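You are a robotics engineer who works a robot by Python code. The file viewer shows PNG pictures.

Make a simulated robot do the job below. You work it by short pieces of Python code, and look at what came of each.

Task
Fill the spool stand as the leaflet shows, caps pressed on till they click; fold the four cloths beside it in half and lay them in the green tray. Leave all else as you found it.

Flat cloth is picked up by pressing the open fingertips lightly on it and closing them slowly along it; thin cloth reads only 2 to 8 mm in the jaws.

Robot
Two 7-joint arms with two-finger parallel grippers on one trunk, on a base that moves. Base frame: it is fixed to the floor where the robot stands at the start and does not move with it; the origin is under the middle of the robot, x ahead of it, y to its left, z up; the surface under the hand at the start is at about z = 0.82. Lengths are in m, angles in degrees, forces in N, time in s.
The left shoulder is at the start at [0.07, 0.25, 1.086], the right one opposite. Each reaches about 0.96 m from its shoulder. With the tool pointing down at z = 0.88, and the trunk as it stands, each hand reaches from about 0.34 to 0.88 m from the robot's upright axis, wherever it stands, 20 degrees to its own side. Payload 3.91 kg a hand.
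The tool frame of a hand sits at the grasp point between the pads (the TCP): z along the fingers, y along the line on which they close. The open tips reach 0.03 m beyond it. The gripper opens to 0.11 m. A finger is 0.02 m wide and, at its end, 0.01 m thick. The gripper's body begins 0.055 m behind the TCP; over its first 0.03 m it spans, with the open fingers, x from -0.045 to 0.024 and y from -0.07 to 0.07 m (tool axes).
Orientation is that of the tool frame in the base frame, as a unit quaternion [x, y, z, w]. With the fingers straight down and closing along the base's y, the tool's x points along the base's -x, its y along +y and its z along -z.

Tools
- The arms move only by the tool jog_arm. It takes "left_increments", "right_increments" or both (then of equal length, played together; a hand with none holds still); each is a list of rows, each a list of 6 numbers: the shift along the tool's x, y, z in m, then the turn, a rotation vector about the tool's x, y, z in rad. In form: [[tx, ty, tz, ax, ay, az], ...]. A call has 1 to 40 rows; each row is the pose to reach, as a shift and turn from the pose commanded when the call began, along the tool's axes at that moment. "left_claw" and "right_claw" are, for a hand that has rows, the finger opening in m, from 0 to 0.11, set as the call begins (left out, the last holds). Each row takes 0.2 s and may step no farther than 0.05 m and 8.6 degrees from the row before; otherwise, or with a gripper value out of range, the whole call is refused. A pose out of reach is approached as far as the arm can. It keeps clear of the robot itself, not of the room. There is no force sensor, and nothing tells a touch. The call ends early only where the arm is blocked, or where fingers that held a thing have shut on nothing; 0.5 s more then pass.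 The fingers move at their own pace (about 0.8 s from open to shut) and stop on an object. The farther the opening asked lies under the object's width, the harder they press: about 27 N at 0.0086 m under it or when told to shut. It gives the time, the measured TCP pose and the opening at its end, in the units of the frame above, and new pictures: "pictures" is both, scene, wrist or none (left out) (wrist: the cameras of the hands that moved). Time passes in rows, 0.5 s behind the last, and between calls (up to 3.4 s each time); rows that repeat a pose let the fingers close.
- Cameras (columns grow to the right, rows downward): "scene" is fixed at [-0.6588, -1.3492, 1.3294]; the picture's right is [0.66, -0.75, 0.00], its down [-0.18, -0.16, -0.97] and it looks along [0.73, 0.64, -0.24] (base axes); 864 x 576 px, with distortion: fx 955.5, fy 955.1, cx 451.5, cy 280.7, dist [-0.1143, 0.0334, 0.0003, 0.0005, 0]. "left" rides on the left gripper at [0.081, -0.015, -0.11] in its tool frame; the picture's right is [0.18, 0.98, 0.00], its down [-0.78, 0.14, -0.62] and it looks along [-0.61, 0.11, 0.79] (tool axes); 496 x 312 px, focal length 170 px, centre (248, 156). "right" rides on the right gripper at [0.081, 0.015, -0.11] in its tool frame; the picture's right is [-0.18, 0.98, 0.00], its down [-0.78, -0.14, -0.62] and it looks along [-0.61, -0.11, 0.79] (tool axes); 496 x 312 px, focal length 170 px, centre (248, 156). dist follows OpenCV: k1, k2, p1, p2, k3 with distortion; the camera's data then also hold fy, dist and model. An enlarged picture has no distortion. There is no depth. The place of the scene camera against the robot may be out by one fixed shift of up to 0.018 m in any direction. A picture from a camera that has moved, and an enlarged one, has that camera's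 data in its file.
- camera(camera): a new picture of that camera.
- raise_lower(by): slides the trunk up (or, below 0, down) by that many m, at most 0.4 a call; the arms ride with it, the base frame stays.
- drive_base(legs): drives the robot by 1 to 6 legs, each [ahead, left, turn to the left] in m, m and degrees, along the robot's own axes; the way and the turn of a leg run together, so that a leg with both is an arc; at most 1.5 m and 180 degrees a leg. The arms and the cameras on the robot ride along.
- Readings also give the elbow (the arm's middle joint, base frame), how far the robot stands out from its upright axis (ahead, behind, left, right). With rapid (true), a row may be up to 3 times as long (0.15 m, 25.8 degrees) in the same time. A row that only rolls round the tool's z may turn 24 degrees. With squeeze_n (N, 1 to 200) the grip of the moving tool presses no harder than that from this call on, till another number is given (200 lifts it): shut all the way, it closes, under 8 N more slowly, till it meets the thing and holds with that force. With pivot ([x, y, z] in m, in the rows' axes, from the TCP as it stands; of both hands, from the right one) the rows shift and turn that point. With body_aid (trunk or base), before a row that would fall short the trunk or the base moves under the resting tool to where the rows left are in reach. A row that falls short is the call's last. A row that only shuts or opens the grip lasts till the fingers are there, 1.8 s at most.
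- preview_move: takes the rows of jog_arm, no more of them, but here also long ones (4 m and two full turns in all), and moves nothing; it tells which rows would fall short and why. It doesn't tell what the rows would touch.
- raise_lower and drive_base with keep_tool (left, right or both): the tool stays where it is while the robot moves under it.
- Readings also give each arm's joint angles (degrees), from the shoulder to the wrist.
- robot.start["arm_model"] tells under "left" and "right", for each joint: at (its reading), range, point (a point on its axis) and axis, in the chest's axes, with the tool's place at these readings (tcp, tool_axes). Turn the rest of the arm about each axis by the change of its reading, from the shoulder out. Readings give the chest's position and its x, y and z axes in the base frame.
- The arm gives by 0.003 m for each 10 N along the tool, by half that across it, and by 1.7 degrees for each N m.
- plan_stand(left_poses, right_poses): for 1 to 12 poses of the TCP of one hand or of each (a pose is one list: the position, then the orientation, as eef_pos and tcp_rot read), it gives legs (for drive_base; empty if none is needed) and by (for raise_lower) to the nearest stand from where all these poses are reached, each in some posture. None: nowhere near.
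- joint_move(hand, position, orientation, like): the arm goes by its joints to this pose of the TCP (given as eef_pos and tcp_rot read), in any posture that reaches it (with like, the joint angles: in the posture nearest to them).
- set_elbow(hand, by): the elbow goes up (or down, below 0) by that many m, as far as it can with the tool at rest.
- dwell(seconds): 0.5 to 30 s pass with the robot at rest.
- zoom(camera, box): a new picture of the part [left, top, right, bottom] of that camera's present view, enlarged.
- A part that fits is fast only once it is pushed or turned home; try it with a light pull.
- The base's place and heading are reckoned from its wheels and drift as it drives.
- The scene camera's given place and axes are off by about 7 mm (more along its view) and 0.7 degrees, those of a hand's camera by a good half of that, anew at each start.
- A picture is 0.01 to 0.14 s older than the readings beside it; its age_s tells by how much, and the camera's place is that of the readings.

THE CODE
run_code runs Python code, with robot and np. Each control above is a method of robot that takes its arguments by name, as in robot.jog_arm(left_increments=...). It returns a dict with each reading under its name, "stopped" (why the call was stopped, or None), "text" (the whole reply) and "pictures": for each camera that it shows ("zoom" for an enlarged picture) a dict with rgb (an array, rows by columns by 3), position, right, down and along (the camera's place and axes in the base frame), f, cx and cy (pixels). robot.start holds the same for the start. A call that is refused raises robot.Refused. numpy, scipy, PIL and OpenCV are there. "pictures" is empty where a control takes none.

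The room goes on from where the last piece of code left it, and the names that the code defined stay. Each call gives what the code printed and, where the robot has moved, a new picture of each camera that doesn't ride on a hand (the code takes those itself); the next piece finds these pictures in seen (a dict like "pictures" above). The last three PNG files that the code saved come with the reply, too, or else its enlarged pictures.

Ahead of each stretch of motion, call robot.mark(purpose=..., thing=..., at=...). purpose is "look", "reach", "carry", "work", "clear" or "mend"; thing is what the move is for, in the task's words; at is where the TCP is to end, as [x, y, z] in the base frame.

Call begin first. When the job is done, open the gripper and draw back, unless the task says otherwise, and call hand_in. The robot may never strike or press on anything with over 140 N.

Request:
begin()

```text
The code runs in /workdir/runs/start0.
time_s: 0.0
left_eef_pos: [0.61, 0.3298, 0.9632]
left_tcp_rot: [-0.001, 1.0, -0.001, 0.004]
left_finger_gap: 0.11
left_joint angles: [92.3, 54.0, -82.9, 96.3, 91.8, -98.2, 42.6]
left_elbow: [0.321, 0.5619, 1.0991]
right_eef_pos: [0.4786, -0.1557, 1.0714]
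right_tcp_rot: [0.004, 1.0, 0.003, 0.0]
right_finger_gap: 0.11
right_joint angles: [113.2, 42.2, -89.4, 114.6, -67.7, 96.9, -105.6]
right_elbow: [0.3551, -0.5039, 1.2089]
trunk travel left (down, up): [-0.521, 0.419]
robot x, y, heading: [0.0033, -0.004, -0.0]
stands out: [0.66, 0.29, 0.64, 0.57]
chest position: [0.0043, 0.0004, 1.0859]
chest axes: [[1.0, 0.0, -0.0039], [0.0, 1.0, -0.0005], [0.0039, 0.0005, 1.0]]
at 0 s; pictures: scene
```

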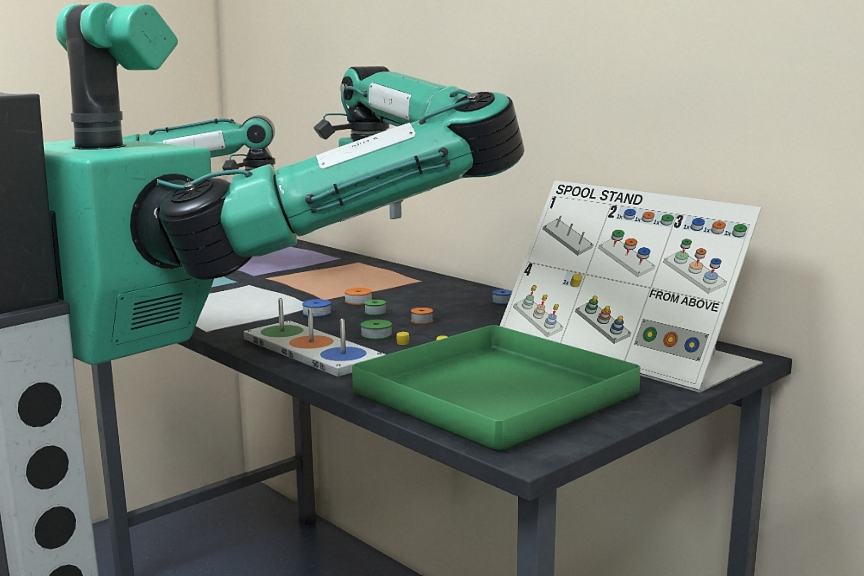

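```python
from PIL import Image
import json
print(robot.start.keys())
print(robot.start['arm_model'])
def sv(p,name,scale=1):
    im=Image.fromarray(np.asarray(p['rgb']).astype('uint8'))
    if scale!=1: im=im.resize((int(im.width*scale),int(im.height*scale)),Image.LANCZOS)
    im.save(name)
z=robot.zoom(camera='scene',box=[490,170,780,400])
print(z['text'])
sv(z['pictures']['zoom'],'leaf.png')
L0=robot.camera(camera='left')['pictures']['left']; sv(L0,'l.png',2)
R0=robot.camera(camera='right')['pictures']['right']; sv(R0,'r.png',2)
for k,v in R0.items():
    if k!='rgb': print(k,v)
S0=robot.start['pictures']['scene']
for k,v in S0.items():
    if k!='rgb': print(k,v)
```

```text
dict_keys(['stopped', 'text', 'time_s', 'left_eef_pos', 'left_tcp_rot', 'left_finger_gap', 'left_joint angles', 'left_elbow', 'right_eef_pos', 'right_tcp_rot', 'right_finger_gap', 'right_joint angles', 'right_elbow', 'trunk travel left (down, up)', 'robot x, y, heading', 'stands out', 'chest position', 'chest axes', 'pictures', 'arm_model'])
{'left': {'at': [92.29, 54.0, -82.89, 96.27, 91.85, -98.19, 42.61], 'range': [[-66.0, 170.0], [-23.0, 147.0], [-147.0, 147.0], [2.0, 144.0], [-164.0, 164.0], [-115.0, 115.0], [-172.0, 172.0]], 'point': [[0.0658, 0.1739, 0.0007], [0.0658, 0.2495, 0.0007], [0.1363, 0.3466, 0.0038], [0.3166, 0.5614, 0.0143], [0.4162, 0.4971, 0.0335], [0.5993, 0.329, 0.0725], [0.6002, 0.329, 0.0175]], 'axis': [[0.0, -1.0, -0.0005], [-0.0438, -0.0005, 0.999], [-0.5872, -0.809, -0.0262], [0.1435, -0.0723, -0.987], [-0.7277, 0.6682, -0.1548], [-0.675, -0.7377, -0.0115], [-0.0169, -0.0001, 0.9999]], 'slides': [False, False, False, False, False, False, False], 'tcp': [0.6025, 0.329, -0.1175], 'tool_axes': [[-0.9999, -0.0025, -0.0169], [-0.0025, 1.0, 0.0], [0.0169, 0.0001, -0.9999]]},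 'right': {'at': [113.21, 42.2, -89.43, 114.61, -67.67, 96.94, -105.65], 'range': [[-66.0, 170.0], [-23.0, 147.0], [-147.0, 147.0], [2.0, 144.0], [-164.0, 164.0], [-115.0, 115.0], [-172.0, 172.0]], 'point': [[0.0658, -0.1749, 0.0005], [0.0658, -0.2505, 0.0005], [0.1474, -0.3312, 0.0358], [0.3499, -0.5045, 0.1237], [0.3998, -0.3977, 0.1466], [0.4687, -0.1579, 0.1791], [0.4691, -0.1575, 0.1241]], 'axis': [[0.0, -1.0, -0.0005], [0.3976, 0.0004, -0.9175], [0.6797, -0.6719, 0.2942], [-0.4037, -0.0078, 0.9148], [0.2737, 0.9531, 0.1289], [-0.9609, 0.2768, -0.0064], [0.0084, 0.0061, -0.9999]], 'slides': [False, False, False, False, False, False, False], 'tcp': [0.4703, -0.1567, -0.0109], 'tool_axes': [[-0.9999, 0.0074, -0.0083], [0.0073, 1.0, 0.0061], [0.0084, 0.0061, -0.9999]]}}
2.47 times; it has an f, cx and cy of its own
position [ 0.3983 -0.1409  1.1823]
right [0.1847 0.9827 0.0054]
down [ 0.774  -0.1489  0.6155]
along [ 0.6057 -0.1094 -0.7882]
f 169.6
cx 248.0
cy 156.0
age_s 0.054
position [-0.6588 -1.3492  1.3294]
right [ 0.6614 -0.7501  0.    ]
down [-0.1806 -0.1592 -0.9706]
along [ 0.728   0.6419 -0.2408]
f 955.5
cx 451.5
cy 280.7
fy 955.1
dist [-0.1143  0.0334  0.0003  0.0005  0.    ]
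model radial
age_s 0.095
at 0 s; pictures: leaf.png, l.png, r.png
```

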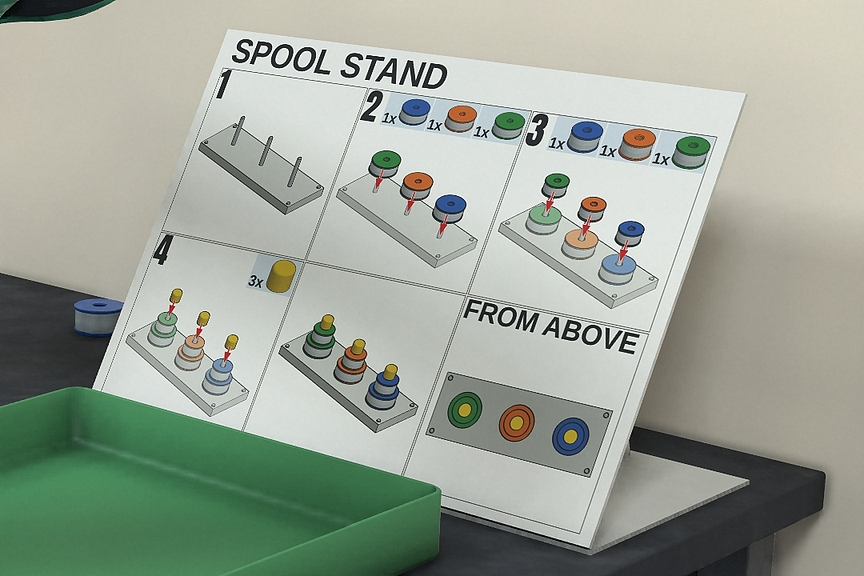

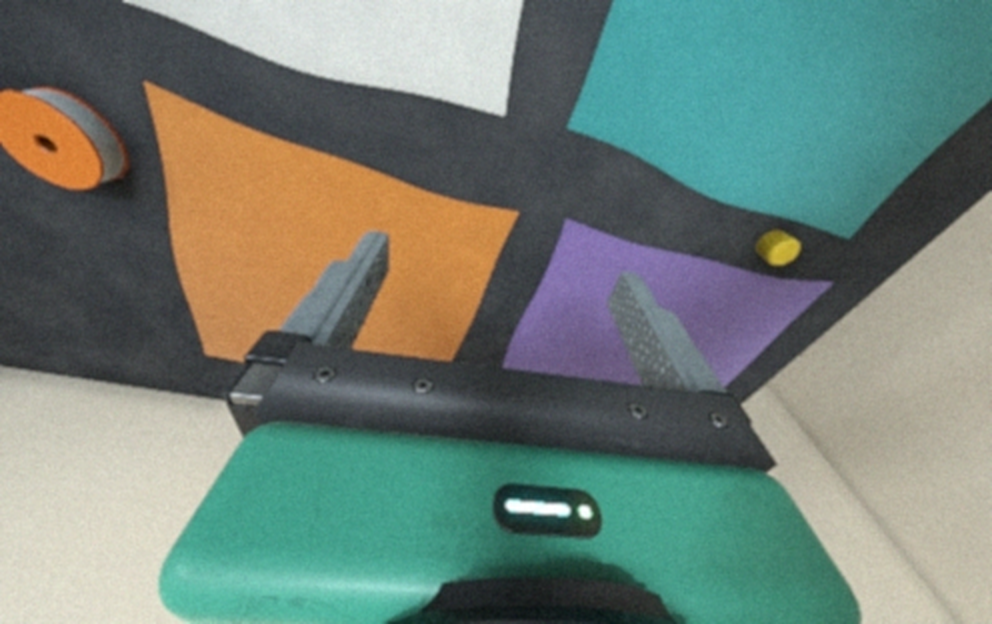

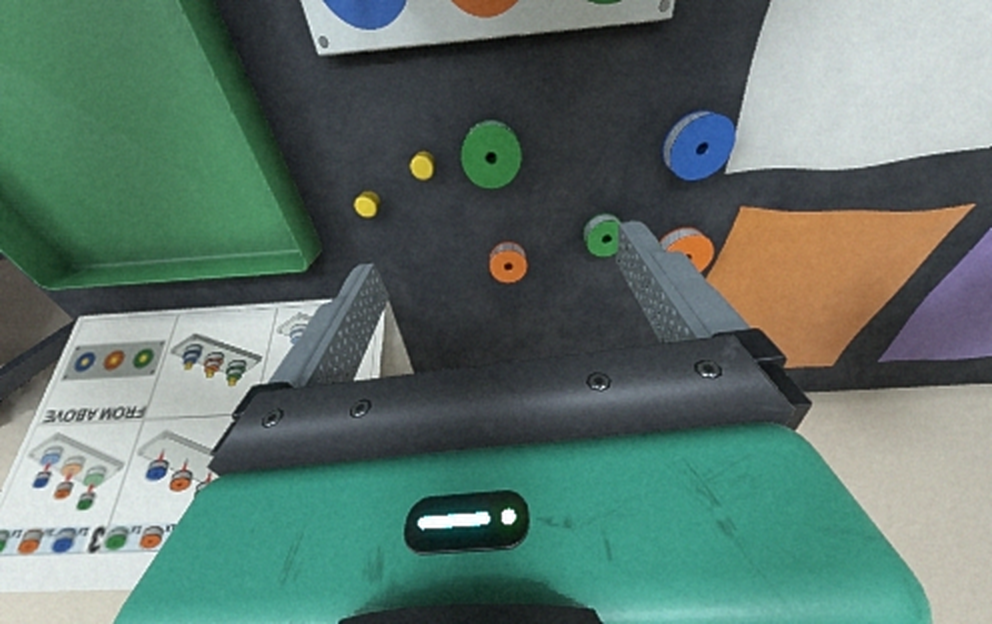

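```python
z1=robot.zoom(camera='scene',box=[230,270,410,390])['pictures']['zoom']; sv(z1,'a.png')
z2=robot.zoom(camera='scene',box=[350,260,530,380])['pictures']['zoom']; sv(z2,'b.png')
z3=robot.zoom(camera='scene',box=[180,220,440,350])['pictures']['zoom']; sv(z3,'c.png')
for k,v in z1.items():
    if k!='rgb': print(k,v)
print(z1['rgb'].shape,z3['rgb'].shape)
```

```text
position [-0.6588 -1.3492  1.3294]
right [ 0.6614 -0.7501  0.    ]
down [-0.1806 -0.1592 -0.9706]
along [ 0.728   0.6419 -0.2408]
f 4541.7
cx 1061.0
cy 51.6
age_s 0.095
(576, 864, 3) (576, 864, 3)
at 0 s; pictures: a.png, b.png, c.png
```

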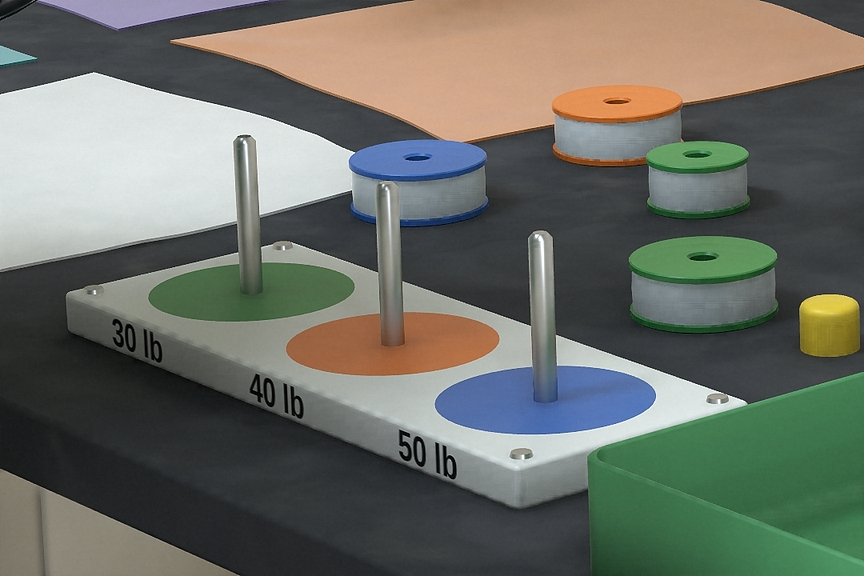

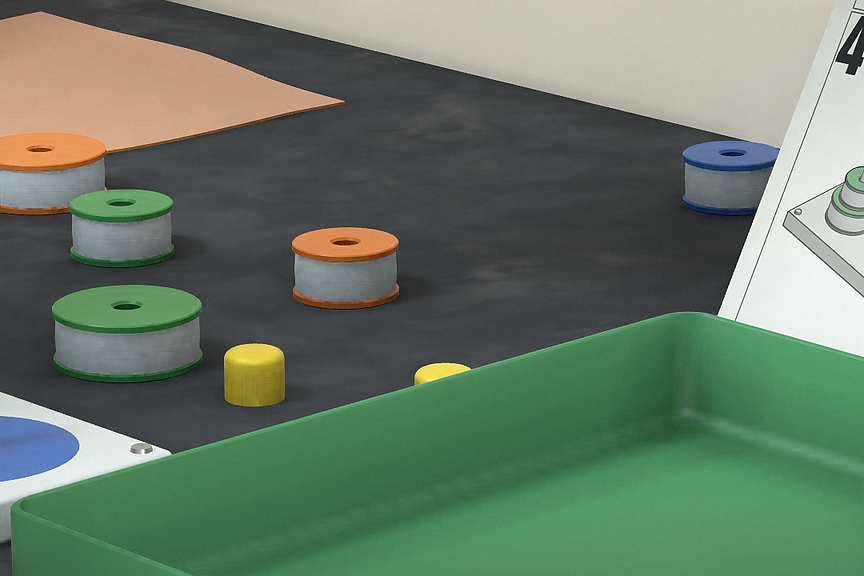

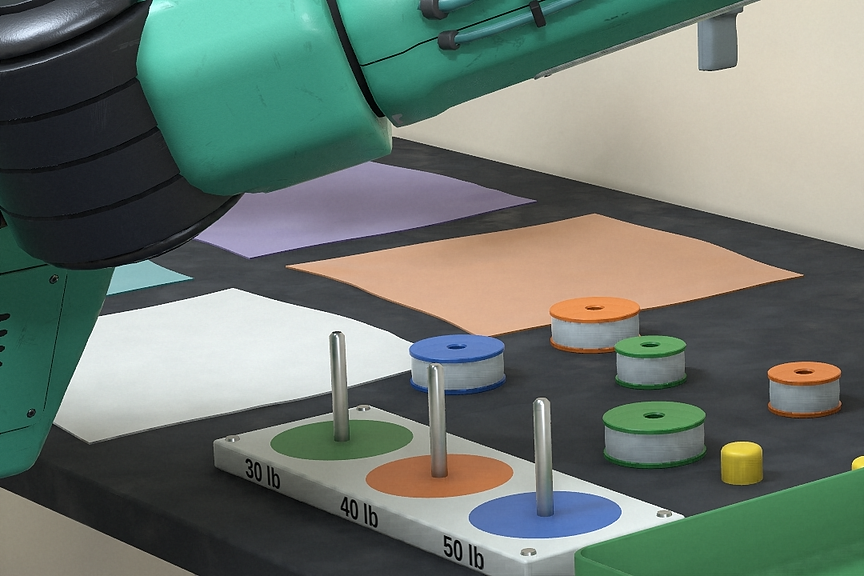

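```python
z=robot.zoom(camera='scene',box=[595,195,755,300])['pictures']['zoom']; sv(z,'a.png')
z=robot.zoom(camera='scene',box=[505,255,650,350])['pictures']['zoom']; sv(z,'b.png')
z=robot.zoom(camera='scene',box=[610,280,755,395])['pictures']['zoom']; sv(z,'c.png')
```

```text
at 0 s; pictures: a.png, b.png, c.png
```

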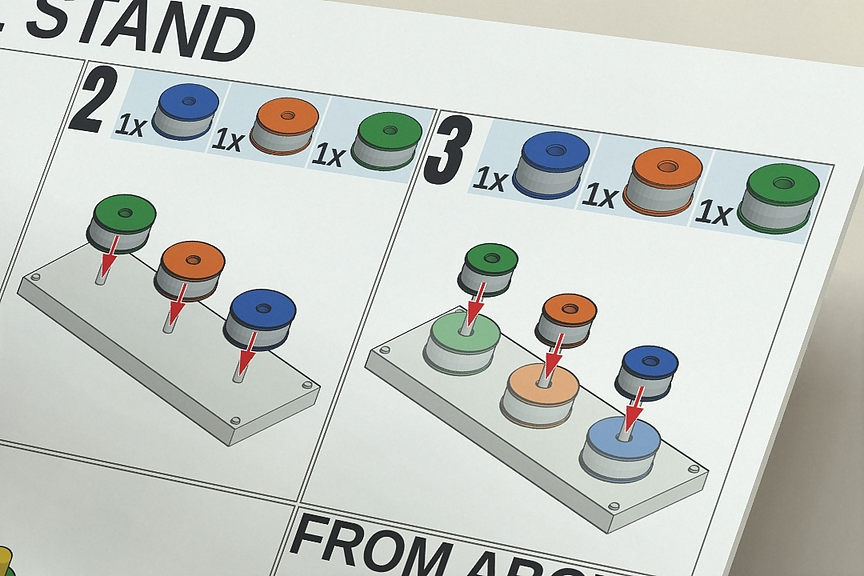

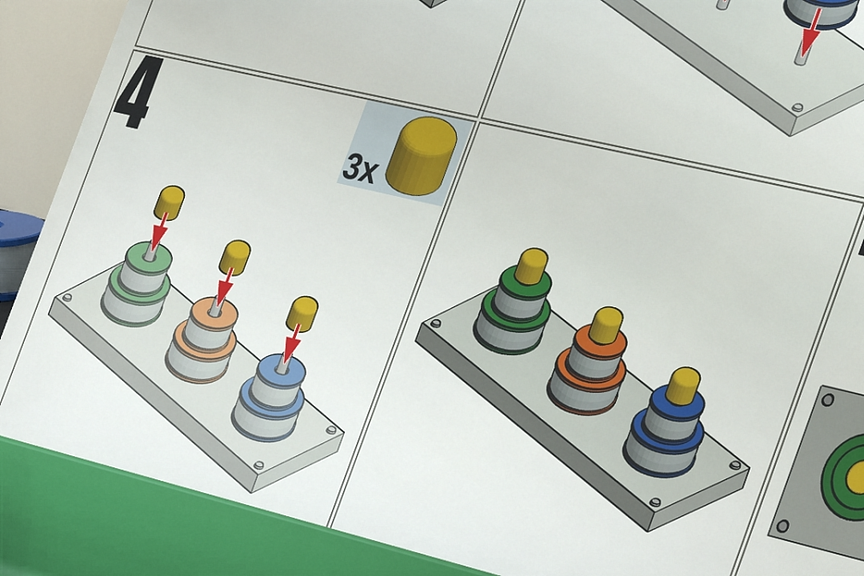

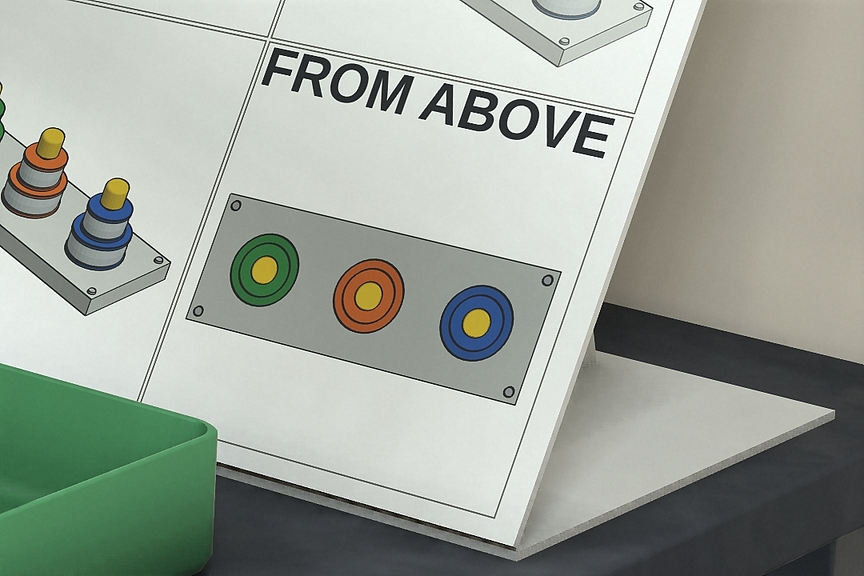

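```python
import cv2
from scipy.spatial.transform import Rotation as Rot
np.set_printoptions(precision=4,suppress=True,linewidth=160)
def camR(p):
    M=np.array([p['right'],p['down'],p['along']],float)
    U,_,Vt=np.linalg.svd(M); return U@Vt
def ray(p,u,v):
    if 'dist' in p and p['dist'] is not None and np.any(np.array(p['dist'])!=0):
        K=np.array([[p['f'],0,p['cx']],[0,p.get('fy',p['f']),p['cy']],[0,0,1]])
        x,y=cv2.undistortPoints(np.array([[[u,v]]],float),K,np.array(p['dist'],float))[0,0]
    else:
        x=(u-p['cx'])/p['f']; y=(v-p['cy'])/p['f']
    d=camR(p).T@np.array([x,y,1.]); return np.array(p['position'],float),d/np.linalg.norm(d)
def onz(p,u,v,z):
    o,d=ray(p,u,v); return o+d*(z-o[2])/d[2]
def proj(p,X):
    X=np.atleast_2d(X); c=(X-np.array(p['position']))@camR(p).T
    x=c[:,0]/c[:,2]; y=c[:,1]/c[:,2]
    if 'dist' in p and p['dist'] is not None:
        k1,k2,p1,p2,k3=p['dist']; r2=x*x+y*y; s=1+k1*r2+k2*r2*r2+k3*r2**3
        x,y=x*s+2*p1*x*y+p2*(r2+2*x*x), y*s+p1*(r2+2*y*y)+2*p2*x*y
    return np.stack([x*p['f']+p['cx'],y*p.get('fy',p['f'])+p['cy']],1)
def tri(rays):
    A=np.zeros((3,3));b=np.zeros(3)
    for o,d in rays:
        P=np.eye(3)-np.outer(d,d);A+=P;b+=P@o
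    X=np.linalg.solve(A,b)
    return X,[float(np.linalg.norm(np.cross(X-o,d))) for o,d in rays]
def zoom(cam,box): return robot.zoom(camera=cam,box=[int(b) for b in box])['pictures']['zoom']
zr1=zoom('right',[150,0,370,150]); sv(zr1,'a.png')
zr2=zoom('right',[0,0,220,160]); sv(zr2,'b.png')
zl1=zoom('left',[330,80,460,170]); sv(zl1,'c.png')
print(zr1['rgb'].shape,zr1['f'],zr1['cx'],zr1['cy'])
print({k:v for k,v in L0.items() if k!='rgb'})
```

```text
(312, 496, 3) 352.9 223.0 324.5
{'position': array([0.5282, 0.3149, 1.073 ]), 'right': array([-0.1813,  0.9834, -0.0024]), 'down': array([0.7693, 0.1433, 0.6227]), 'along': array([ 0.6127,  0.111 , -0.7825]), 'f': 169.6, 'cx': 248.0, 'cy': 156.0, 'age_s': 0.05}
at 0 s; pictures: a.png, b.png, c.png
```

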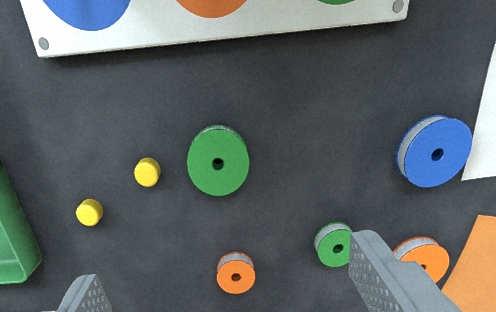

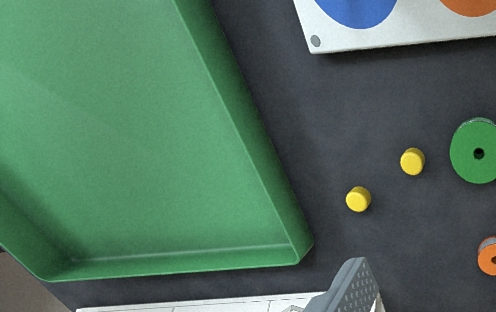

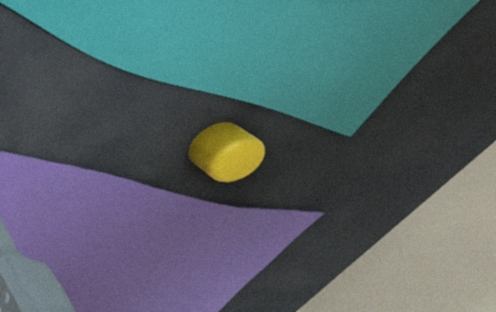

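```python
pairs={'Gl':(z1,(703,257),(218,164)),'Bl':(z1,(418,157),(437,154)),'Gs':(z1,(698,154),(338,248)),'Os':(z2,(346,242),(235,277)),
'cap1':(z2,(254,353),(147,174)),'cap2':(z2,(443,371),(89,214)),'scrFR':(z1,(717,397),(44,44)),'scrFL':(z1,(282,244),(398,6))}
for k,(p,a,b) in pairs.items():
    X,e=tri([ray(p,*a),ray(zr1,*b)]); print(k,X,np.round(e,4))
print('Ol',tri([ray(z1,617,101),ray(L0,45/2,143/2)]))
for n,uv in dict(G=(251,291),O=(393,343),B=(545,399)).items(): print(n,onz(z1,*uv,0.835))
for n,uv in dict(Bs=(732,153)).items(): print(n,onz(z2,*uv,0.845))
print('cap3',onz(zl1,232,158,0.84))
```

```text
Gl [ 0.4808 -0.1606  0.8419] [0.0031 0.0031]
Bl [0.5084 0.0333 0.8412] [0.0025 0.0025]
Gs [ 0.5848 -0.0521  0.8415] [0.0022 0.0022]
Os [ 0.5987 -0.164   0.8422] [0.0022 0.0022]
cap1 [ 0.4787 -0.228   0.8372] [0.0038 0.0038]
cap2 [ 0.5047 -0.2971  0.8377] [0.0043 0.0043]
scrFR [ 0.3737 -0.2757  0.838 ] [0.0043 0.0043]
scrFL [ 0.4002 -0.0115  0.8373] [0.0032 0.0032]
Ol (array([0.6299, 0.0418, 0.839 ]), [0.0007124938590362428, 0.0007124938590361962])
G [ 0.3582 -0.0498  0.835 ]
O [ 0.3513 -0.1387  0.835 ]
B [ 0.3442 -0.2271  0.835 ]
Bs [ 0.8034 -0.1969  0.845 ]
cap3 [0.6121 0.5517 0.84  ]
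at 0 s; pictures: none, as the robot has not moved
```

```python
S=S0
def rect(p,x0,x1,y0,y1,z,res=0.001):
    # top-down picture: up = +x, left = +y
    xs=np.arange(x1,x0,-res); ys=np.arange(y1,y0,-res)
    X,Y=np.meshgrid(xs,ys,indexing='ij')
    P=np.stack([X.ravel(),Y.ravel(),np.full(X.size,z)],1)
    uv=proj(p,P); c=(P-np.array(p['position']))@camR(p)[2]
    uv[c<0.01]=-10
    m=uv.reshape(X.shape+(2,)).astype('float32')
    return cv2.remap(np.asarray(p['rgb']).astype('uint8'),m[...,0],m[...,1],cv2.INTER_CUBIC)
def grid(im,x0,x1,y0,y1,res=0.001,step=0.1):
    im=im.copy()
    for x in np.arange(np.ceil(x0/step)*step,x1,step):
        r=int(round((x1-x)/res)); cv2.line(im,(0,r),(im.shape[1],r),(255,255,0),1); cv2.putText(im,'%.2f'%x,(2,r-2),0,0.45,(255,0,0),1)
    for y in np.arange(np.ceil(y0/step)*step,y1,step):
        c=int(round((y1-y)/res)); cv2.line(im,(c,0),(c,im.shape[0]),(255,255,0),1); cv2.putText(im,'%.2f'%y,(c+2,12),0,0.45,(255,0,0),1)
    return im
B=(0.2,1.0,-0.8,0.8)
for n,p in dict(a=S,b=L0,c=R0).items():
    Image.fromarray(grid(rect(p,*B,0.82,0.00125),*B,0.00125)).save(n+'.png')
```

```text
at 0 s; pictures: a.png, b.png, c.png
```

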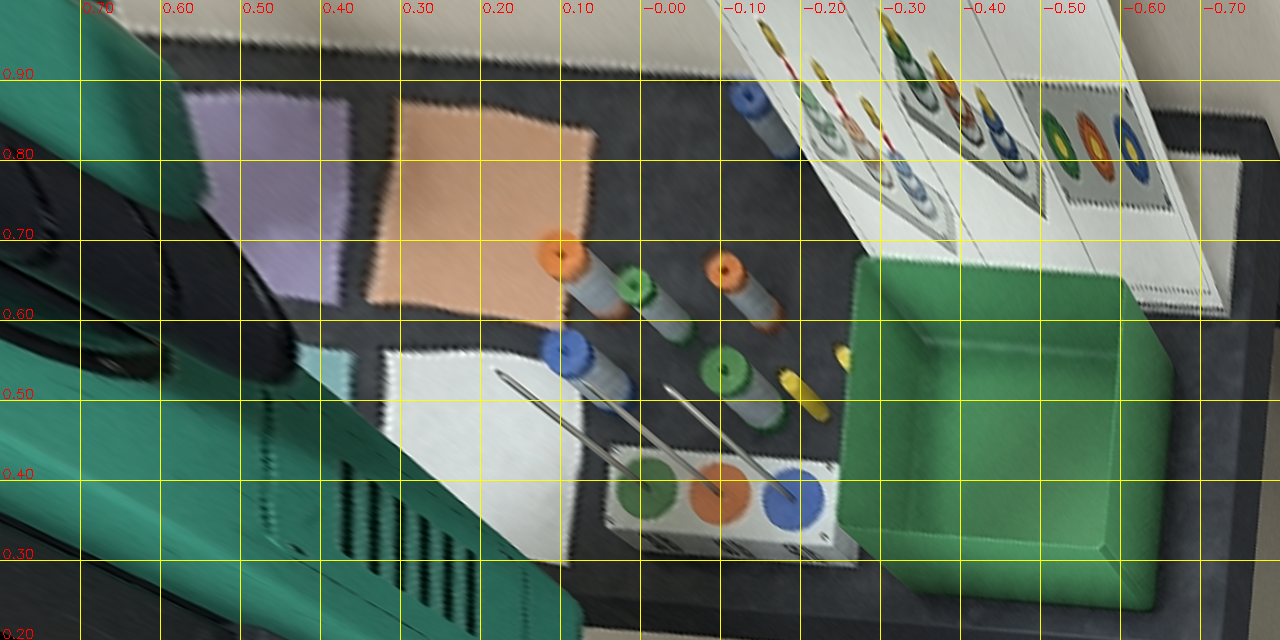

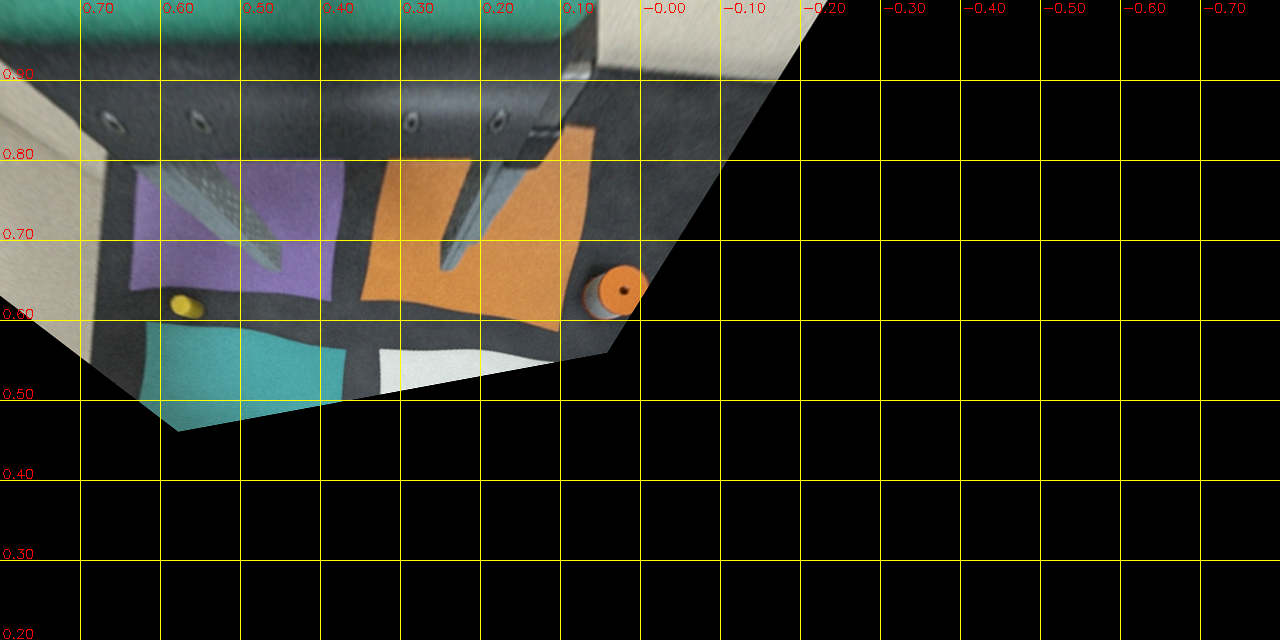

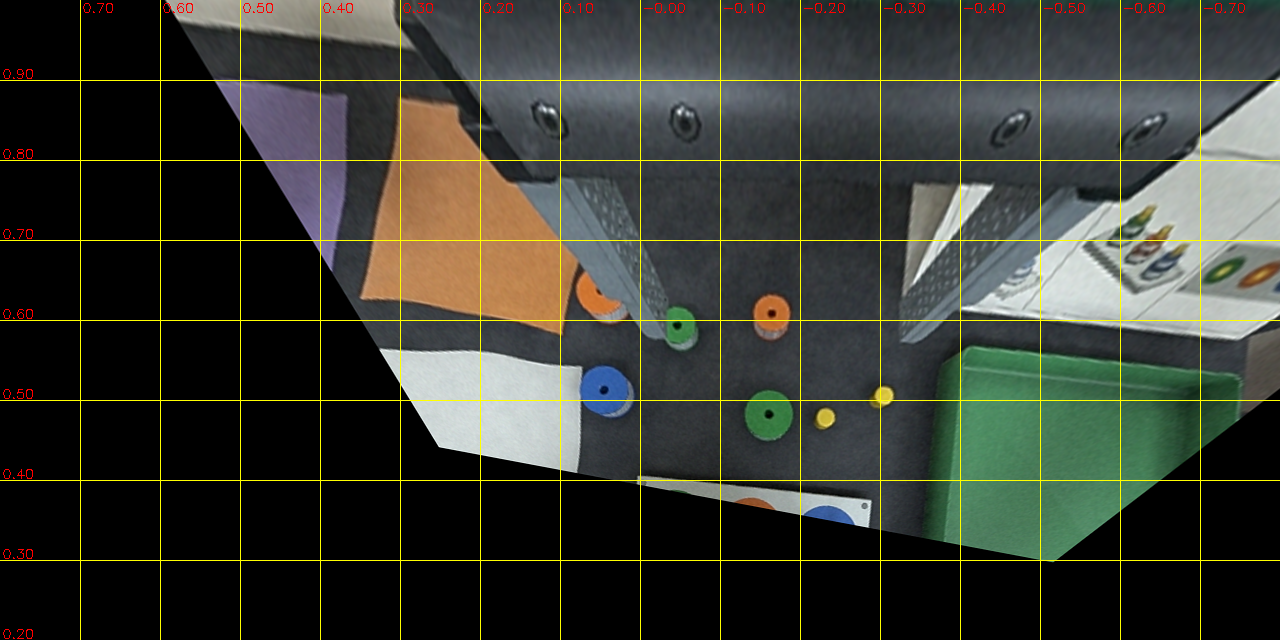

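```python
from scipy.spatial.transform import Slerp
last=robot.start
def meas(h,r=None):
    r=r or last
    return np.array(r[h+'_eef_pos'],float),Rot.from_quat(r[h+'_tcp_rot'])
cmd={h:meas(h) for h in ('left','right')}
DOWN=Rot.from_quat([0,1,0,0])
def ori(yaw=0,pitch=0,roll=0):
    # yaw about base z; pitch>0 leans the fingertips forward (away from the camera side)
    return Rot.from_euler('z',yaw,degrees=True)*Rot.from_euler('y',-pitch,degrees=True)*Rot.from_euler('x',roll,degrees=True)*DOWN
def dense(start,wps,blend=0.03):
    P=[start[0]]+[np.array(w[0],float) for w in wps]
    R=[start[1]]
    for w in wps: R.append(w[1] if len(w)>1 and w[1] is not None else R[-1])
    n=len(P)-1
    sl=Slerp(np.arange(n+1),Rot.concatenate(R))
    P=np.array(P); L=np.linalg.norm(np.diff(P,axis=0),axis=1)+1e-9
    lin=lambda s: np.array([np.interp(s,np.arange(n+1),P[:,k]) for k in range(3)]).T
    ss=np.linspace(0,n,200*n+1); X=lin(ss)
    for i in range(1,n):
        b=wps[i-1][2] if len(wps[i-1])>2 else blend
        if b<=0: continue
        a0=min(0.5,b/L[i-1]); a1=min(0.5,b/L[i])
        m=(ss>=i-a0)&(ss<=i+a1); t=((ss[m]-(i-a0))/(a0+a1))[:,None]
        A=lin(np.array([i-a0]))[0]; C=lin(np.array([i+a1]))[0]
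        X[m]=(1-t)**2*A+2*t*(1-t)*P[i]+t*t*C
    return X,sl(ss)
def arclen(X,R,step,astep):
    dl=np.linalg.norm(np.diff(X,axis=0),axis=1)/step
    da=(R[:-1].inv()*R[1:]).magnitude()/np.radians(astep)
    return np.concatenate([[0],np.cumsum(np.maximum(dl,da)+1e-9)])
def profile(n):
    v=np.ones(n)
    if n>=3: v[0]=0.6; v[-1]=0.4
    if n>=6: v[-2]=0.75
    return np.cumsum(v)/v.sum(), v.sum()
def nrows(total):
    n=1
    while profile(n)[1]<total: n+=1
    return n
def plan(paths,step=0.04,astep=7,blend=0.03,nmin=1):
    D={h:dense(cmd[h],w,blend) for h,w in paths.items()}
    A={h:arclen(*D[h],step,astep) for h in D}
    n=max(nmin,max(nrows(a[-1]) for a in A.values()))
    out={}
    for h in D:
        X,R=D[h]; s=profile(n)[0]*A[h][-1]
        idx=np.interp(s,A[h],np.arange(len(X)))
        sl=Slerp(np.arange(len(X)),R)
        out[h]=[(np.array([np.interp(i,np.arange(len(X)),X[:,k]) for k in range(3)]),sl(min(i,len(X)-1))) for i in idx]
    return out
def torows(h,poses):
    p0,R0_=cmd[h]
    return [[float(v) for v in np.concatenate([R0_.inv().apply(p-p0),(R0_.inv()*R).as_rotvec()])] for p,R in poses]
def report(r,hs):
    for h in hs:
        p,R=meas(h,r)
        print(h,'at',p,'err mm',np.round((p-cmd[h][0])*1000,1),'rot err',np.round(np.degrees((R*cmd[h][1].inv()).as_rotvec()),2),'gap',r[h+'_finger_gap'],'elbow',r[h+'_elbow'],'q',r[h+'_joint angles'])
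    print('t',r['time_s'],'stopped',r['stopped'],'chest',r['chest position'])
def play(P,claws=None,quiet=False,**kw):
    global last
    a={h+'_increments':torows(h,P[h]) for h in P}
    for h,c in (claws or {}).items(): a[h+'_claw']=float(c)
    r=robot.jog_arm(**a,**kw); last=r
    for h in P: cmd[h]=P[h][-1]
    if not quiet or r['stopped']: report(r,P)
    if r['stopped']:
        print(r['text'])
        for h in P: cmd[h]=meas(h,r)
    return r
def go(h,wps,claw=None,step=0.04,astep=7,blend=0.03,nmin=1,**kw):
    return play(plan({h:wps},step,astep,blend,nmin),{h:claw} if claw is not None else None,**kw)
def grip(h,c,n=1,**kw):
    return play({h:[cmd[h]]*n},{h:c},**kw)
def prev(h,poses):
    r=robot.preview_move(**{h+'_increments':torows(h,[(np.array(p,float),R) for p,R in poses])})
    print(r['text']); return r
o=ori()
r=prev('right',[([0.481,-0.161,0.855],o),([0.481,-0.161,0.95],o),([0.358,-0.05,0.95],o),([0.358,-0.05,0.868],o),([0.358,-0.05,0.97],o),([0.63,0.042,0.95],o),([0.63,0.042,0.855],o),([0.63,0.042,0.95],o),([0.351,-0.139,0.95],o),([0.351,-0.139,0.868],o),([0.351,-0.139,0.95],o),([0.344,-0.227,0.95],o),([0.344,-0.227,0.868],o)])
r=prev('right',[([0.8,-0.197,0.95],o),([0.8,-0.197,0.855],o)])
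r=prev('left',[([0.612,0.552,0.95],o),([0.612,0.552,0.852],o),([0.612,0.552,0.95],o),([0.358,-0.05,0.96],o),([0.358,-0.05,0.91],o)])
print(r.keys())
```

```text
right hand would fall short: row 13 (row 13: joint 4 at its end (1 is at the shoulder); short by 0.062 m and 0.0 degrees; the last pose is in reach with the trunk moved by 0.05 m; with body_aid the robot looks for a place from which the rows are in reach)
every row is in reach
every row is in reach
dict_keys(['stopped', 'text', 'every row is in reach', 'pictures'])
at 0 s; pictures: scene
```

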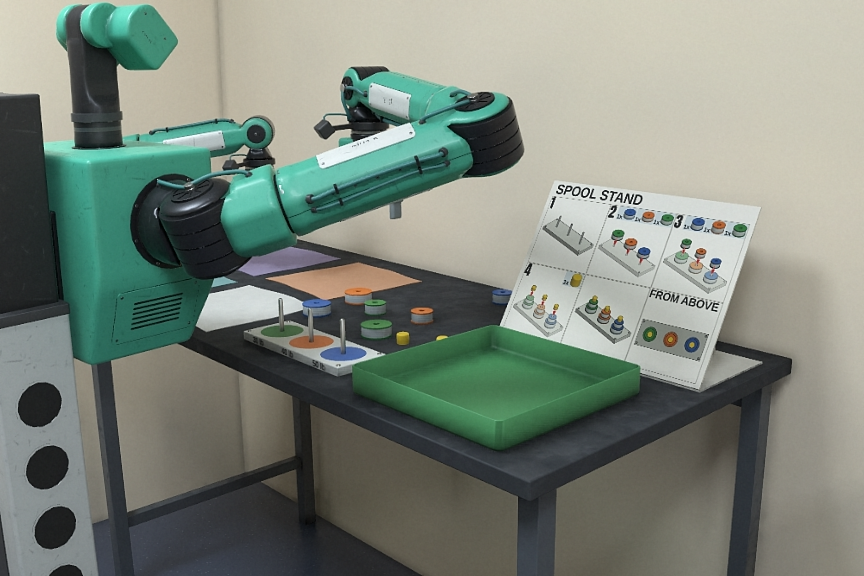

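```python
for dz in (0.08,0.12,0.16):
    print('dz',dz)
    T=lambda l:[(np.array(p)-[0,0,dz],o) for p in l]
    r=prev('right',T([[0.481,-0.161,0.855],[0.358,-0.05,0.96],[0.358,-0.05,0.868],[0.351,-0.139,0.96],[0.351,-0.139,0.868],[0.34,-0.227,0.98],[0.34,-0.227,0.93],[0.34,-0.227,0.868],[0.34,-0.227,0.96],[0.63,0.042,0.855],[0.81,-0.197,0.93],[0.81,-0.197,0.852]]))
    r=prev('left',T([[0.612,0.552,0.95],[0.612,0.552,0.852],[0.612,0.552,0.95],[0.358,-0.05,0.96],[0.358,-0.05,0.91]]))
```

```text
dz 0.08
right hand would fall short: row 6, 7, 9 (row 6: joint 4 at its end (1 is at the shoulder); short by 0.036 m and 0.0 degrees; another posture of the arm reaches the last pose; with body_aid the robot looks for a place from which the rows are in reach)
every row is in reach
dz 0.12
right hand would fall short: row 6 (row 6: joint 4 at its end (1 is at the shoulder); short by 0.013 m and 0.0 degrees; another posture of the arm reaches the last pose; with body_aid the robot looks for a place from which the rows are in reach)
every row is in reach
dz 0.16
every row is in reach
every row is in reach
at 0 s; pictures: scene
```

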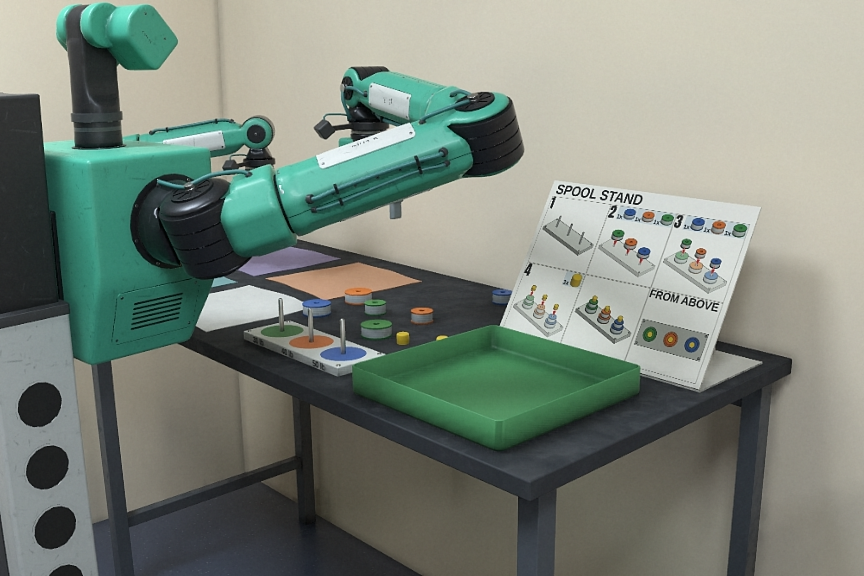

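```python
LM={'Gl':[0.4808,-0.1606,0.842],'Bl':[0.5084,0.0333,0.842],'Gs':[0.5848,-0.0521,0.842],'Os':[0.5987,-0.164,0.842],'Ol':[0.628,0.042,0.842],'Bs':[0.808,-0.193,0.842],
'cap1':[0.4787,-0.228,0.838],'cap2':[0.5047,-0.2971,0.838],'cap3':[0.612,0.552,0.838],'sFR':[0.3737,-0.2757,0.838],'sFL':[0.4002,-0.0115,0.838]}
LM={k:np.array(v) for k,v in LM.items()}
OBS=[]
CAL={c:np.zeros(6) for c in ('scene','left','right')}
def corr(p,cam,d=None):
    d=CAL[cam] if d is None else d
    q=dict(p); R=camR(p)
    q['position']=np.array(p['position'],float)+R.T@d[:3]
    R2=Rot.from_rotvec(d[3:]).as_matrix().T@R
    q['right'],q['down'],q['along']=R2
    return q
def full(cam): return robot.camera(camera=cam)['pictures'][cam]
def zoomat(cam,X,k=6,p=None):
    p=p or full(cam); H,W=p['rgb'].shape[:2]
    u,v=proj(corr(p,cam),X)[0]
    w,h=W/k,H/k
    l=np.clip(u-w/2,0,W-w); t=np.clip(v-h/2,0,H-h)
    return zoom(cam,[np.floor(l),np.floor(t),min(W,np.floor(l)+np.ceil(w)),min(H,np.floor(t)+np.ceil(h))])
def holefit(p,uv0,rad):
    im=cv2.GaussianBlur(np.asarray(p['rgb']).astype('float32').max(2),(0,0),0.8)
    H,W=im.shape; yy,xx=np.mgrid[:H,:W]
    # darkest blob near uv0 that is ringed by the bright face
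    sm=cv2.GaussianBlur(im,(0,0),max(1,rad*0.3))-cv2.GaussianBlur(im,(0,0),max(2,rad*1.0))
    m=(xx-uv0[0])**2+(yy-uv0[1])**2<(rad*2.5)**2
    i=np.argmin(np.where(m,sm,1e9)); v,u=divmod(i,W)
    return u,v
def sheet(ims,name,cols=3):
    h=max(i.shape[0] for i in ims); w=max(i.shape[1] for i in ims)
    rows=(len(ims)+cols-1)//cols
    out=np.zeros((rows*h,cols*w,3),'uint8')
    for k,i in enumerate(ims): out[(k//cols)*h:(k//cols)*h+i.shape[0],(k%cols)*w:(k%cols)*w+i.shape[1]]=i
    Image.fromarray(out).save(name)
V0={}
for n in ['Gl','Bl','Gs','Os','cap1','cap2','sFR','sFL']:
    V0['right',n]=zoomat('right',LM[n],p=R0)
V0['left','Ol']=zoomat('left',LM['Ol'],p=L0); V0['left','cap3']=zoomat('left',LM['cap3'],p=L0)
sheet([np.asarray(v['rgb']) for v in V0.values()],'a.png')
for n in ['Gl','Bl','Gs','Os','Ol','Bs']:
    V0['scene',n]=zoomat('scene',LM[n],p=S0)
V0['scene','stand']=zoomat('scene',[0.351,-0.139,0.86],p=S0)
sv(V0['scene','stand'],'b.png',1.5)
```

```text
at 0 s; pictures: a.png, b.png
```

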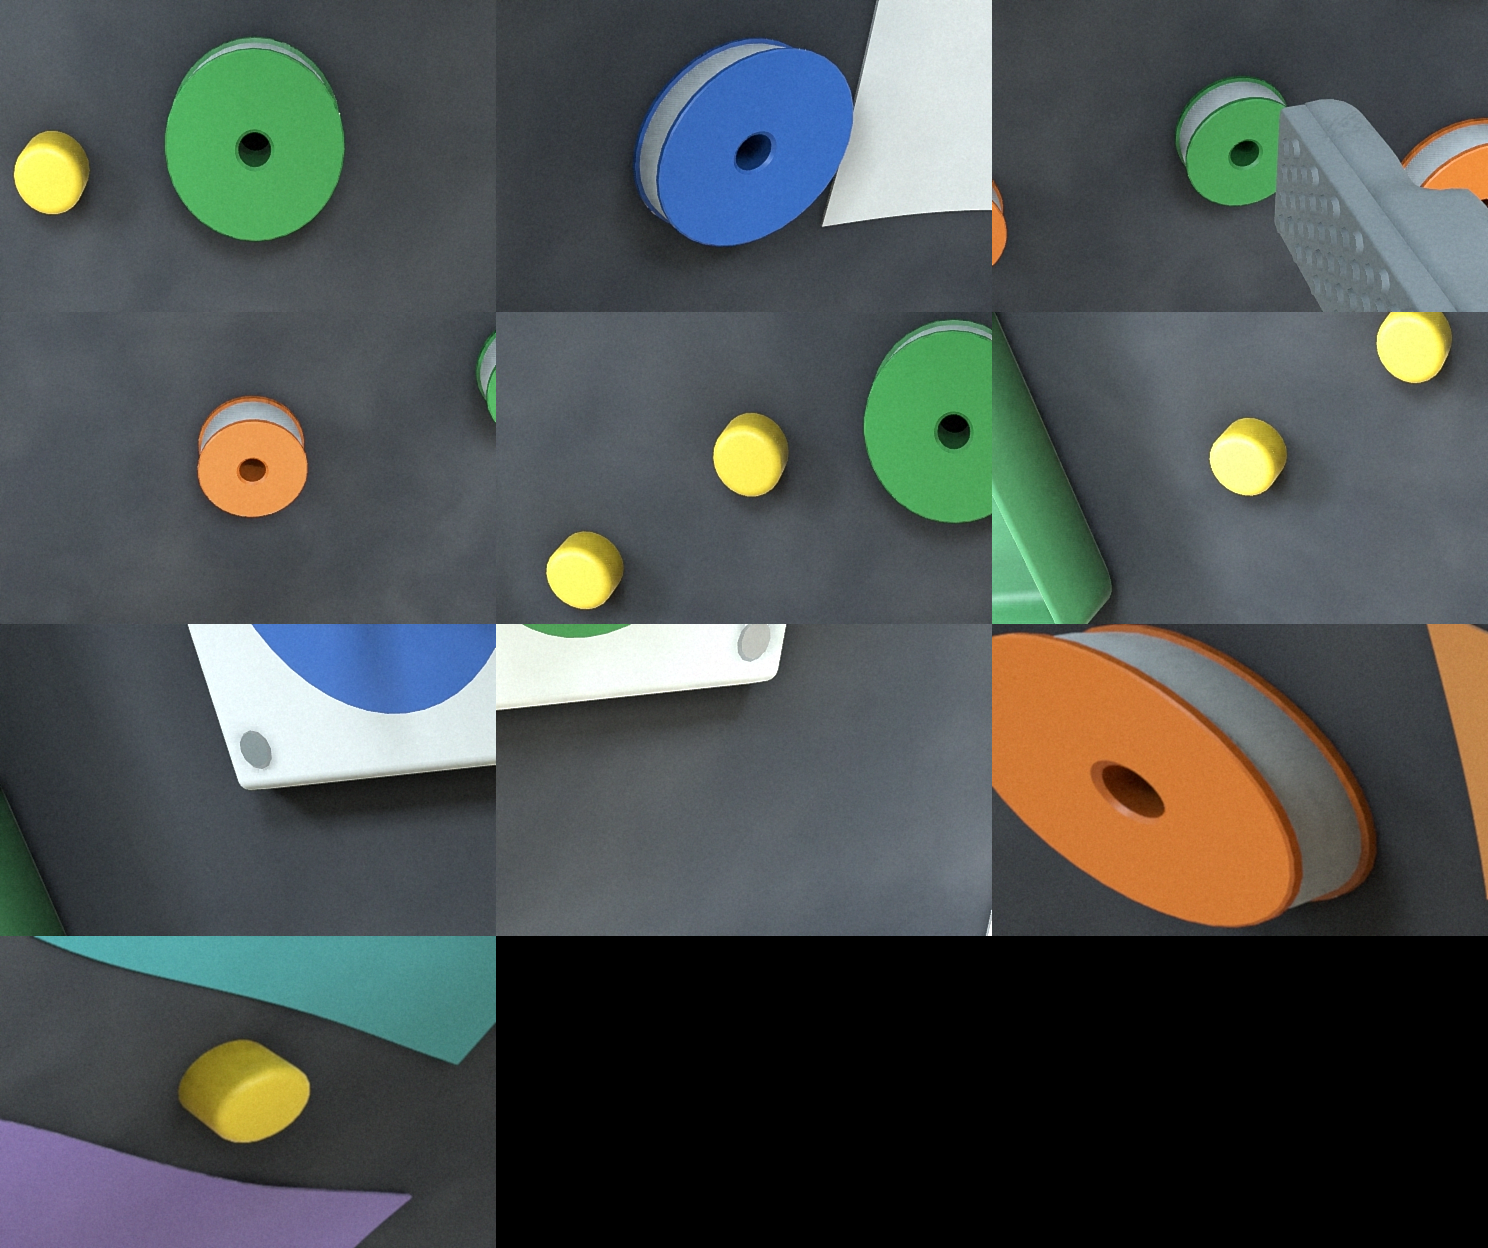

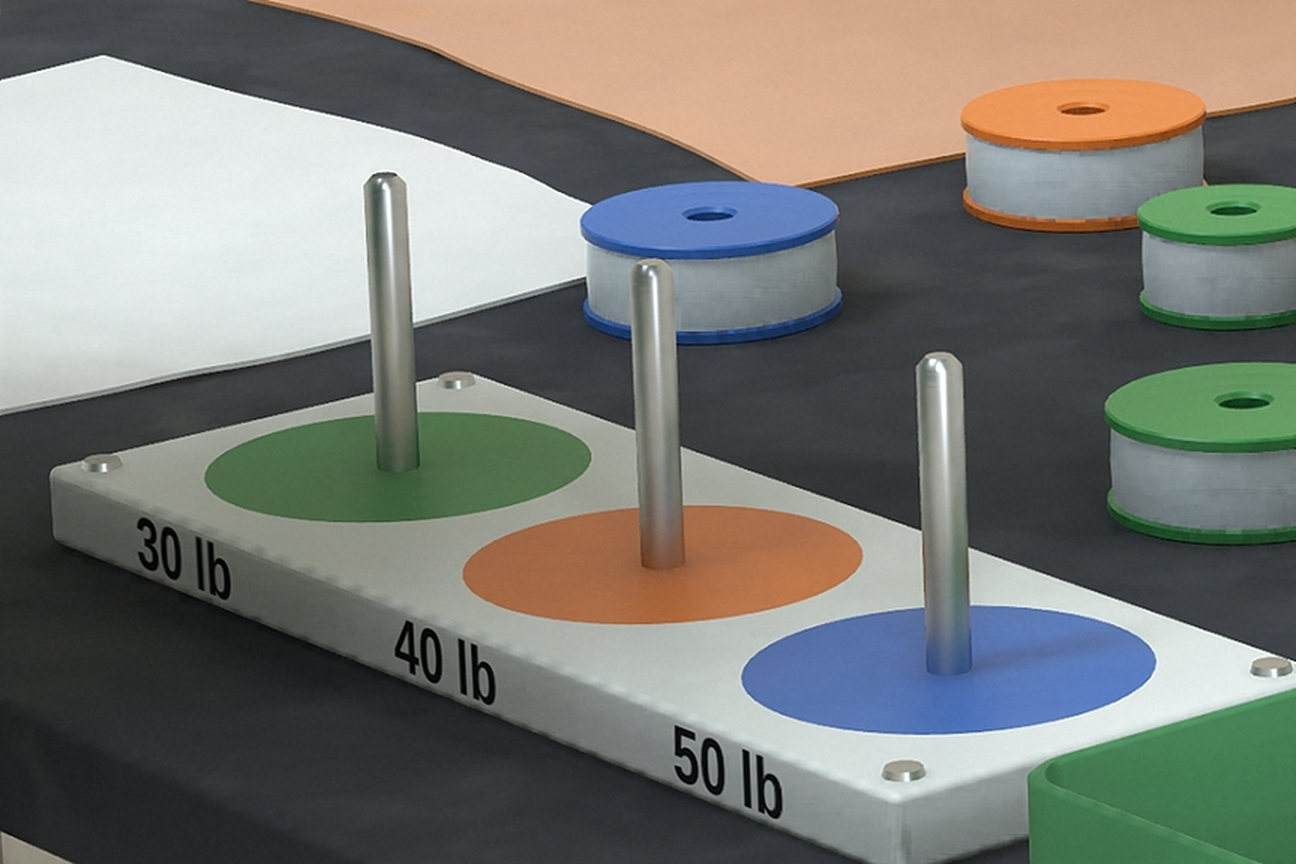

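```python
def addobs(cam,n,p,u,v,w=1.0):
    OBS.append(dict(cam=cam,n=n,p={k:x for k,x in p.items() if k!='rgb'},uv=np.array([u,v],float),w=w,t=last['time_s']))
for n,uv in dict(Gl=(254,149.5),Bl=(258.5,151),Gs=(252.5,153),Os=(252.5,158),sFR=(256,126),sFL=(258,19)).items(): addobs('right',n,V0['right',n],*uv)
addobs('left','Ol',V0['left','Ol'],136,165)
for n,uv in dict(Bl=(709.5,214),Ol=(1083,109),Gs=(1234.5,208),Gl=(1245,401),sFL=(456,377),sFR=(1271,663),tG=(385,175),tO=(652.5,261),tB=(939.5,354),bG=(398,466),bO=(662,564),bB=(948.5,669)).items():
    addobs('scene',n,V0['scene','stand'],(uv[0]+.5)/1.5-.5,(uv[1]+.5)/1.5-.5)
addobs('scene','Os',z2,346,242); addobs('scene','Bs',z2,732,153)
robot.mark(purpose='reach',thing='large green spool',at=[0.481,-0.161,0.855])
old={h:meas(h) for h in cmd}
last=robot.raise_lower(by=0.17); print(last['text'])
for h in cmd: cmd[h]=meas(h)
R1=full('right'); L1=full('left'); sv(R1,'r.png',2); sv(L1,'l.png',2)
```

```text
time_s: 2.7
left_eef_pos: [0.6103, 0.3303, 1.1329]
left_tcp_rot: [-0.001, 1.0, -0.001, 0.003]
left_finger_gap: 0.11
left_joint angles: [92.5, 54.1, -83.1, 96.3, 92.0, -98.2, 42.6]
left_elbow: [0.3199, 0.5621, 1.269]
right_eef_pos: [0.4789, -0.1562, 1.2405]
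right_tcp_rot: [0.004, 1.0, 0.003, -0.001]
right_finger_gap: 0.11
right_joint angles: [113.3, 42.3, -89.5, 114.6, -67.6, 97.0, -105.7]
right_elbow: [0.3538, -0.5041, 1.3781]
trunk travel left (down, up): [-0.691, 0.249]
robot x, y, heading: [0.0033, -0.004, -0.0]
stands out: [0.66, 0.29, 0.64, 0.57]
chest position: [0.005, 0.0005, 1.2556]
chest axes: [[1.0, 0.0, -0.004], [0.0, 1.0, -0.0005], [0.004, 0.0005, 1.0]]
at 3 s; pictures: scene, r.png, l.png
```

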